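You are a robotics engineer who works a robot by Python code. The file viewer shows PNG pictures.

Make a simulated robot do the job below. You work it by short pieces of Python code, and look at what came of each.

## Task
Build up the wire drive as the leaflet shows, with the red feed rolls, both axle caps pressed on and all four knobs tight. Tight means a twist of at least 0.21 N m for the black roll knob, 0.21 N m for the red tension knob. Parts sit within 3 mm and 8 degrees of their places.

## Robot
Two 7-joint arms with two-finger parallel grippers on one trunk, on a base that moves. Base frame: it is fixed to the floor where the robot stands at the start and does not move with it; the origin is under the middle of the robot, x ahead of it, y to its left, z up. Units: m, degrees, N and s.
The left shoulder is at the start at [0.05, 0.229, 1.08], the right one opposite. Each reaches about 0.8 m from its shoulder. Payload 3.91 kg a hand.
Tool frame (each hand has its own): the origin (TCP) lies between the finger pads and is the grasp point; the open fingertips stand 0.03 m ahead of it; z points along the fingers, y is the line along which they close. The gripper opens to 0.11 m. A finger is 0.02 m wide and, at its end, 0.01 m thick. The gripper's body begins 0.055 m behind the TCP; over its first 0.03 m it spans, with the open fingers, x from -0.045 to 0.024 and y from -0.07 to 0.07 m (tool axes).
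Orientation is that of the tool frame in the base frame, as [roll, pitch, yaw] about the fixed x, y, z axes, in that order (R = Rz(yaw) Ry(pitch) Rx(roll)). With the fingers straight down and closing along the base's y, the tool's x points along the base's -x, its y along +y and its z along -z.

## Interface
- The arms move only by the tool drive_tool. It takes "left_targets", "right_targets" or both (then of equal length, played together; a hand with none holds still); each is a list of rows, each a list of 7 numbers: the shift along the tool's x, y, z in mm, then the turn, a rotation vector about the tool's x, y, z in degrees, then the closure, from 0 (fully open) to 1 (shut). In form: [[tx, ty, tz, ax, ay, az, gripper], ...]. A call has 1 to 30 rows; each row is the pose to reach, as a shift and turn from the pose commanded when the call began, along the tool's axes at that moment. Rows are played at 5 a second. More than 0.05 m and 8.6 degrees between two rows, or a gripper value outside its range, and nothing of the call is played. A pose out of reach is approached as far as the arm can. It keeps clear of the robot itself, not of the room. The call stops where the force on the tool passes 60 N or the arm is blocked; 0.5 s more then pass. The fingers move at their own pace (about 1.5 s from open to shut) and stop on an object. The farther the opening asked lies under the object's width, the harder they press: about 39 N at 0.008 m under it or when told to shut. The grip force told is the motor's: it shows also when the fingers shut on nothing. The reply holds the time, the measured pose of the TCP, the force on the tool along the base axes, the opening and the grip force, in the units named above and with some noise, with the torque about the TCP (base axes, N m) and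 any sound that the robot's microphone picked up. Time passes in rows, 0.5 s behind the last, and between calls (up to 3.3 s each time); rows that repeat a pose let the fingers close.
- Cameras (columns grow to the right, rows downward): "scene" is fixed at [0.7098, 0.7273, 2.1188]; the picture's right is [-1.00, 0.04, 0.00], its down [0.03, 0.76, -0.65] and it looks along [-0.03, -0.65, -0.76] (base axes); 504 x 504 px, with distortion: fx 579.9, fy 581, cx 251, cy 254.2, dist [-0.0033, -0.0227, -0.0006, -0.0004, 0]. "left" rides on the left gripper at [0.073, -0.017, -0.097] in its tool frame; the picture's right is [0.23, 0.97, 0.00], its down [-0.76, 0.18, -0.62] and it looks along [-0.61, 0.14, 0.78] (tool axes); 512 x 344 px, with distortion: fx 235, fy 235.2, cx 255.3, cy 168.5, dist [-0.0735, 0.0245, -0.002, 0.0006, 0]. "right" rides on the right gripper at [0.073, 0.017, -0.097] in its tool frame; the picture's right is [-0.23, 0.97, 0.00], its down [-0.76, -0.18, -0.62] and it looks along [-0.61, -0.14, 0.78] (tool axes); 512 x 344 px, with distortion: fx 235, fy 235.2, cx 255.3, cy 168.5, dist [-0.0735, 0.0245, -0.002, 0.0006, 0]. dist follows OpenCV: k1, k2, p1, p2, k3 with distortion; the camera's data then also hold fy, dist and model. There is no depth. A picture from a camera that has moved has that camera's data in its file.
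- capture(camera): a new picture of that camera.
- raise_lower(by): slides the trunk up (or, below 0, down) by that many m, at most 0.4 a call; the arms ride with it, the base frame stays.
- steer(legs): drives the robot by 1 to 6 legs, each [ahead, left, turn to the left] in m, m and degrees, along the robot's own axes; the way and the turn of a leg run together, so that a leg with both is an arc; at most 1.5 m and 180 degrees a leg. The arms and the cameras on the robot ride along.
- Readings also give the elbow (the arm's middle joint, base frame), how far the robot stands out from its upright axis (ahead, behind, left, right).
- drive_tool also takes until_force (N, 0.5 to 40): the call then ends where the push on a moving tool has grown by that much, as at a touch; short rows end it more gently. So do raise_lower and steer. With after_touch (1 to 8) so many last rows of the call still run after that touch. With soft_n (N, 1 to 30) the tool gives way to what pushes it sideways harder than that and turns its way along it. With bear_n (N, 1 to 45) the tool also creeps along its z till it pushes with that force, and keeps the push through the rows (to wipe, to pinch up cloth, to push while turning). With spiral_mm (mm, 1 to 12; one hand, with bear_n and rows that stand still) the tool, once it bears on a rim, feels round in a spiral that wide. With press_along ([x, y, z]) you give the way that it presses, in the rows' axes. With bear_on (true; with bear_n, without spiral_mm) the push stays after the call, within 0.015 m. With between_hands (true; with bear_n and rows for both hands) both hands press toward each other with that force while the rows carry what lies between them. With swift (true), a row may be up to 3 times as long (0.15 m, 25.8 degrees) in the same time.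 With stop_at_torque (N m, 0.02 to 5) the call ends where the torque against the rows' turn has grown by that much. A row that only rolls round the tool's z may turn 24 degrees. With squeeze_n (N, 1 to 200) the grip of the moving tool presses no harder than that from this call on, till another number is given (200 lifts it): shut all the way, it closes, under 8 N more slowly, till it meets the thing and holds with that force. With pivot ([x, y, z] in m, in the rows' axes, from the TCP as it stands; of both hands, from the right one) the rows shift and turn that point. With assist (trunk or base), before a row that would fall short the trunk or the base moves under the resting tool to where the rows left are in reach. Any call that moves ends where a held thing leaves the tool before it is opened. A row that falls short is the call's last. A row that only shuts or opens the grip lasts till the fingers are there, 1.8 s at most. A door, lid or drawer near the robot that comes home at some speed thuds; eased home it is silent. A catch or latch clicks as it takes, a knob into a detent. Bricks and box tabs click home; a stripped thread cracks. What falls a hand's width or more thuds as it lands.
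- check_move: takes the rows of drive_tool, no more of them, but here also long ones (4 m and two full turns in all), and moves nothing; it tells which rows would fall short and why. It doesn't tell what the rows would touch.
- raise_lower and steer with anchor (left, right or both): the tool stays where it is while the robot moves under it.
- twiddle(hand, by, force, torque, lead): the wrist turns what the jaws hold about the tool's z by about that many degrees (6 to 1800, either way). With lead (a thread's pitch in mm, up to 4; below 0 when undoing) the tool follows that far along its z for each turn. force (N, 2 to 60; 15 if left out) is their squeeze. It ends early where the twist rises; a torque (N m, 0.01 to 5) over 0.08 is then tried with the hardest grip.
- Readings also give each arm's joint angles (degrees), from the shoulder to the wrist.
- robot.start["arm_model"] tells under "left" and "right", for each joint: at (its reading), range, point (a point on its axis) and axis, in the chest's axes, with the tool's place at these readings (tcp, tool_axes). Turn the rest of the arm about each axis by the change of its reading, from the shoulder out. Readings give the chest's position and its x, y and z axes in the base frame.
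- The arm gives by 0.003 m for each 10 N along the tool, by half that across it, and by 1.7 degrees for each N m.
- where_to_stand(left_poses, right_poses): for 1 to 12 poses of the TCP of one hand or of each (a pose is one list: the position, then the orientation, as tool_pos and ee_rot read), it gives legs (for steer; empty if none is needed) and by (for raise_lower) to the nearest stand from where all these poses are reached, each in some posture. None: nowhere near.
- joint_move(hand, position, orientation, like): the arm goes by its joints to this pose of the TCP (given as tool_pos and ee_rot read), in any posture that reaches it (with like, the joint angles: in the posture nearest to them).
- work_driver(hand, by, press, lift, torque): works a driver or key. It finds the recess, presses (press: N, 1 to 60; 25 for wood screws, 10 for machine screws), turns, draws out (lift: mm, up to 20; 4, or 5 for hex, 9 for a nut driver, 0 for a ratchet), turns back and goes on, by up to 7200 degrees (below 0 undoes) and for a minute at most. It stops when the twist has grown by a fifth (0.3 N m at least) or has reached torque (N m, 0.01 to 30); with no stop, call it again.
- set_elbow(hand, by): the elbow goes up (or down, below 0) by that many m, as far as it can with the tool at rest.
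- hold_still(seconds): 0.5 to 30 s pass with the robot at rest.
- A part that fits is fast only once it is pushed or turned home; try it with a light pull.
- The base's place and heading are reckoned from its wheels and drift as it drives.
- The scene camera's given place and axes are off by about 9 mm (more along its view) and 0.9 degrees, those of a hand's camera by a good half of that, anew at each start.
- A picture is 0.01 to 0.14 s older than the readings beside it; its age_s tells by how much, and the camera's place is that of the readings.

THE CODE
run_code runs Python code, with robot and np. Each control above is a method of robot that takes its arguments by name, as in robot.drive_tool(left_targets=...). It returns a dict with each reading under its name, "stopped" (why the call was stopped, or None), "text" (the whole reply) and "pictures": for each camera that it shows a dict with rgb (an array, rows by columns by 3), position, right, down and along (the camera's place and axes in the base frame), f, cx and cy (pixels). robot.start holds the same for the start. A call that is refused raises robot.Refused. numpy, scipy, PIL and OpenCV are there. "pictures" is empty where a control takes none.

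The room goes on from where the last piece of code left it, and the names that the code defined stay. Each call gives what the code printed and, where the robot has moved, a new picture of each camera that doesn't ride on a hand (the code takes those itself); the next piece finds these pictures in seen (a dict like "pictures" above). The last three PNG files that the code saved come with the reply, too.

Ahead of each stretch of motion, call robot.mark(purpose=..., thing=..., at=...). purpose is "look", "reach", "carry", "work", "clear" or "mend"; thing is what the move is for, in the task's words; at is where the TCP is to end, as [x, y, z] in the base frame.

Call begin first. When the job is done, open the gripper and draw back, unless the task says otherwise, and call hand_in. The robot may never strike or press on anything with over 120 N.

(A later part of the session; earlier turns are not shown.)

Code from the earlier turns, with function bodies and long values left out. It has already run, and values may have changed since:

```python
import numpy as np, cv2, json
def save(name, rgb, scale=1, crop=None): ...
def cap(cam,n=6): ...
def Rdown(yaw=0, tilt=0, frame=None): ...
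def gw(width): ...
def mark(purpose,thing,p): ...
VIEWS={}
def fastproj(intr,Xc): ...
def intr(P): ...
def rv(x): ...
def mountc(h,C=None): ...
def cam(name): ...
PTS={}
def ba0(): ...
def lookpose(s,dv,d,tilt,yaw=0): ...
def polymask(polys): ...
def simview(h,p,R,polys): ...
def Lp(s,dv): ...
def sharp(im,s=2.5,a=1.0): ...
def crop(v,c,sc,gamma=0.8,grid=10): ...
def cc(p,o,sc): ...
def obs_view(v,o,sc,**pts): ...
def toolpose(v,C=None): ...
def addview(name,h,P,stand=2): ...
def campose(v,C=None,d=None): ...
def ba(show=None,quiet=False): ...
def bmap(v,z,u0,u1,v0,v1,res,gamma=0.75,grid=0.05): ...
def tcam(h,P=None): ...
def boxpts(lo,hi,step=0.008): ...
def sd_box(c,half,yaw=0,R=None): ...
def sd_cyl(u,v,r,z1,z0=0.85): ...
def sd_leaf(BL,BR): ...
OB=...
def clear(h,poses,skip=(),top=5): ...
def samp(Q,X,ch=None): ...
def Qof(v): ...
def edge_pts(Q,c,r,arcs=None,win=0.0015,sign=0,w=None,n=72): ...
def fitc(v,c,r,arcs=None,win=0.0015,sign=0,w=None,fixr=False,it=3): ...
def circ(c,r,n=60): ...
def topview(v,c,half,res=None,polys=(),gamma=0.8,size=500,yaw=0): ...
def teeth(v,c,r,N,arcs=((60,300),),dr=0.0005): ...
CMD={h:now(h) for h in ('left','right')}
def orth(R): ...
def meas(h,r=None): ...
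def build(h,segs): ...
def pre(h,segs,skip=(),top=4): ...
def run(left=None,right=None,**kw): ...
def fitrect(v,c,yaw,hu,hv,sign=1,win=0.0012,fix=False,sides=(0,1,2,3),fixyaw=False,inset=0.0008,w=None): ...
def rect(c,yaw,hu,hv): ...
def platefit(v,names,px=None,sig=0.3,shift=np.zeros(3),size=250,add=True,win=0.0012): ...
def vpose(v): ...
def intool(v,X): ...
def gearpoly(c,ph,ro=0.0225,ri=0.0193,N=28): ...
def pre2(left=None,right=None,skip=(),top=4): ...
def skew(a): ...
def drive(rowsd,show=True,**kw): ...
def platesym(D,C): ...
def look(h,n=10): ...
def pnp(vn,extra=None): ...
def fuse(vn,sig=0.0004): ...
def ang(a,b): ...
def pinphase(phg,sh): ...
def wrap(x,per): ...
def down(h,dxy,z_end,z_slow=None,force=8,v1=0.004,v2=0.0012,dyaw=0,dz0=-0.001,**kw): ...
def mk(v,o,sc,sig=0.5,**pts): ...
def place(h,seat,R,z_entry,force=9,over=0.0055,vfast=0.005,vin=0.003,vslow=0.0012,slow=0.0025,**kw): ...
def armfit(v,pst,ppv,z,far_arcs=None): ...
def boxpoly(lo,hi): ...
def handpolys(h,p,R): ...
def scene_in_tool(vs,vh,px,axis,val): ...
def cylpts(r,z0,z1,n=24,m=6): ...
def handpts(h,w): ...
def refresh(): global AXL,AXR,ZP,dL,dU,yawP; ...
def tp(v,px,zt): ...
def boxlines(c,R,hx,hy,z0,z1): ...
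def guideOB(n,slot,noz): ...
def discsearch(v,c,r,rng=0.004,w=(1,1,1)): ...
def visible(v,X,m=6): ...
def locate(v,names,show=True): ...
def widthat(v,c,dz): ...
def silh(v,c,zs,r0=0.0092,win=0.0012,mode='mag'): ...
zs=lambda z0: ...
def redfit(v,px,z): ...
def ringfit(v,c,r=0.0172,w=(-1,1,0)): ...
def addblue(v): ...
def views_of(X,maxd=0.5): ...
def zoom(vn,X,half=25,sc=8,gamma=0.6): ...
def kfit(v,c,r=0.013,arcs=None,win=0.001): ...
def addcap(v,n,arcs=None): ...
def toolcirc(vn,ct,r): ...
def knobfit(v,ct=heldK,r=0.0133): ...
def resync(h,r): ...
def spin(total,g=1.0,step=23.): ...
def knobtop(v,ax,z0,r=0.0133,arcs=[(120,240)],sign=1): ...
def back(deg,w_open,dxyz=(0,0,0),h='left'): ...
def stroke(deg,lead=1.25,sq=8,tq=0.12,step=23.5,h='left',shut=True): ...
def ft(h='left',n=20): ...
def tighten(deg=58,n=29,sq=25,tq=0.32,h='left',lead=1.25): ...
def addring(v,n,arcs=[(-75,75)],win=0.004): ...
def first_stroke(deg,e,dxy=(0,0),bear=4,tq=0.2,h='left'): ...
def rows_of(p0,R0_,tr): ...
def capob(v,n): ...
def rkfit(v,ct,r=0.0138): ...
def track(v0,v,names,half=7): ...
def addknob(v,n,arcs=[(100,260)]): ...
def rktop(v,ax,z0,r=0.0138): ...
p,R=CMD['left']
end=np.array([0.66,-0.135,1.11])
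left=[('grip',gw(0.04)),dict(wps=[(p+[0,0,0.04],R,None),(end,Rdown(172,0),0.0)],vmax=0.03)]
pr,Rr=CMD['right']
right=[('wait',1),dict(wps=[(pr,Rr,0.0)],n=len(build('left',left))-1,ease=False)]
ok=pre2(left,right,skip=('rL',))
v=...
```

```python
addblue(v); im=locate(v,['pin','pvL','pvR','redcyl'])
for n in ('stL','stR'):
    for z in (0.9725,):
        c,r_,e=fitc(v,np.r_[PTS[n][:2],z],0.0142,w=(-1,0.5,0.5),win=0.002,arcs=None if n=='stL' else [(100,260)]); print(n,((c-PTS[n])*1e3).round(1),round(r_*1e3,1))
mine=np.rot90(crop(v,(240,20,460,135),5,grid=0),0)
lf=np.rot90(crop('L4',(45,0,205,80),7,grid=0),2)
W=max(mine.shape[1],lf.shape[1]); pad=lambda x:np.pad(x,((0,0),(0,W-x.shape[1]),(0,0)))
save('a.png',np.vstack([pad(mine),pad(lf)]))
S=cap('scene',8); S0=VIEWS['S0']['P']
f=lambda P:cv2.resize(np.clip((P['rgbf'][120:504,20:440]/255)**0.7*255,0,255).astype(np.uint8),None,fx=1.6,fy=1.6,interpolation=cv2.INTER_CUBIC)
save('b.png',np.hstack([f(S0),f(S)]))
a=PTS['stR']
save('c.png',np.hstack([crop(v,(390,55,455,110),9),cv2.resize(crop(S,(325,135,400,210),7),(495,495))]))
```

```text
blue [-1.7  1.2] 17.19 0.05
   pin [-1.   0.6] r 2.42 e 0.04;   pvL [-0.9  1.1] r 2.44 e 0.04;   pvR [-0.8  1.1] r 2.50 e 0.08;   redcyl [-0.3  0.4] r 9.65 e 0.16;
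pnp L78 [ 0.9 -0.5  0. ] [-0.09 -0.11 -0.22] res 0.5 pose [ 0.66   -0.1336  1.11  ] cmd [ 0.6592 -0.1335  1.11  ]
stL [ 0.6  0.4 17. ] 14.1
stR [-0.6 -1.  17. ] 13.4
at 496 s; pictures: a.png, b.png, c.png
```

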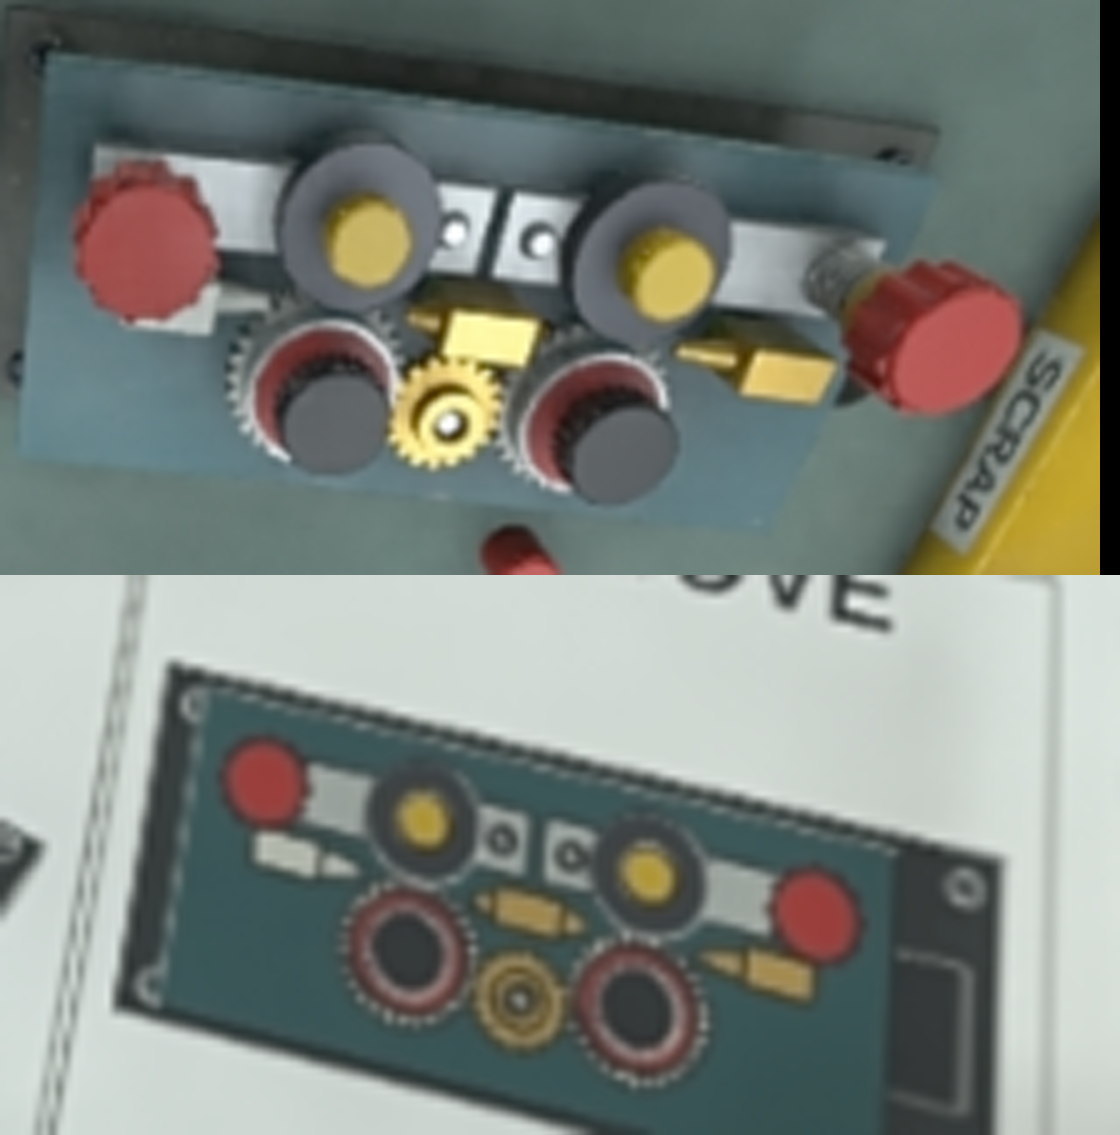

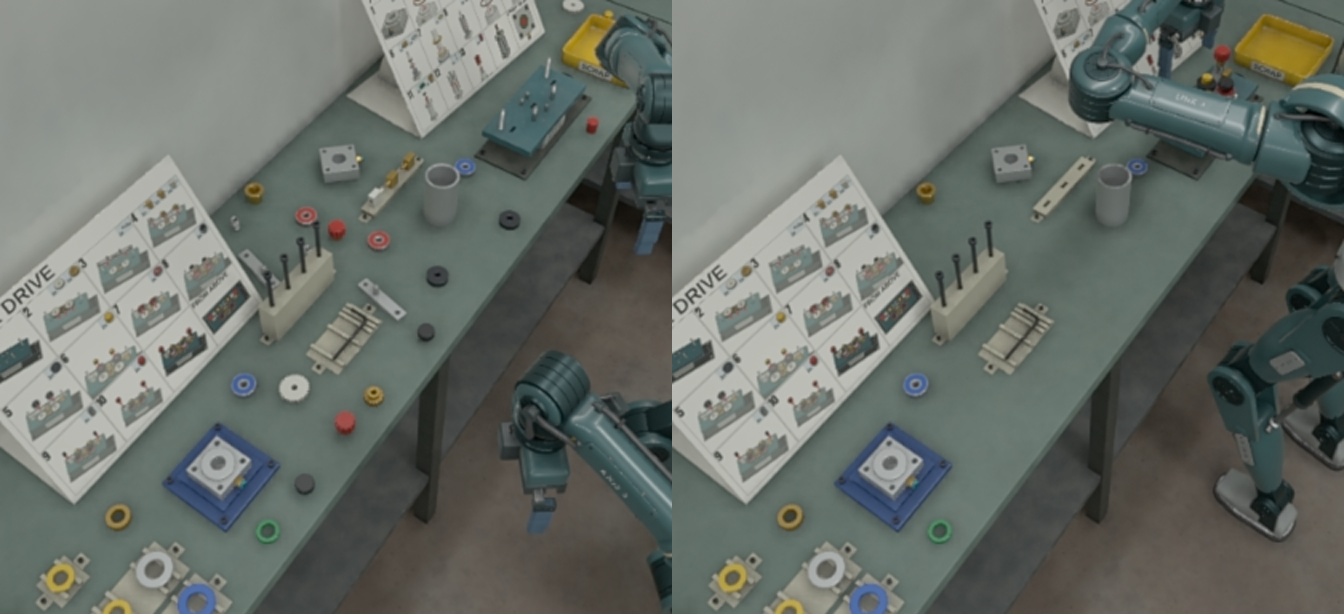

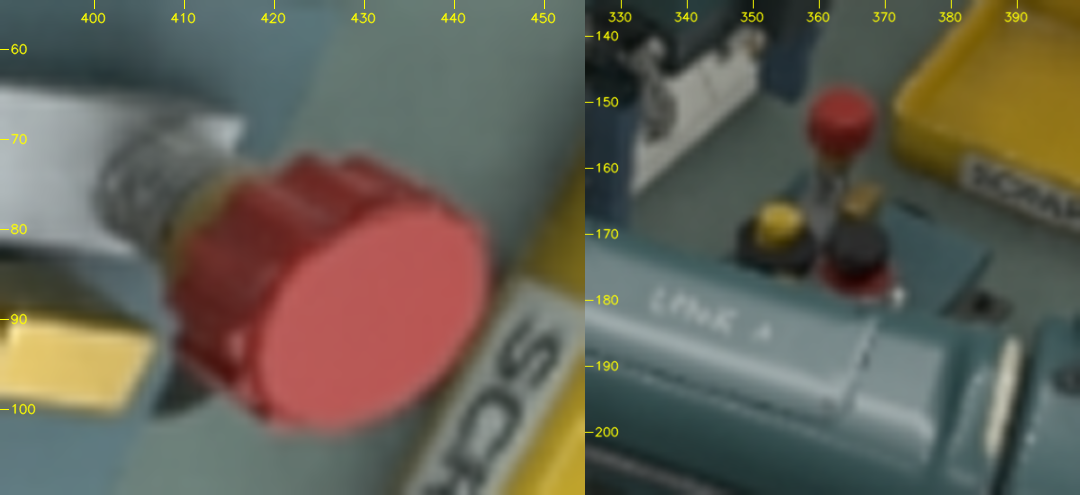

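Request:
hand_in()

```text
Handed in.
```

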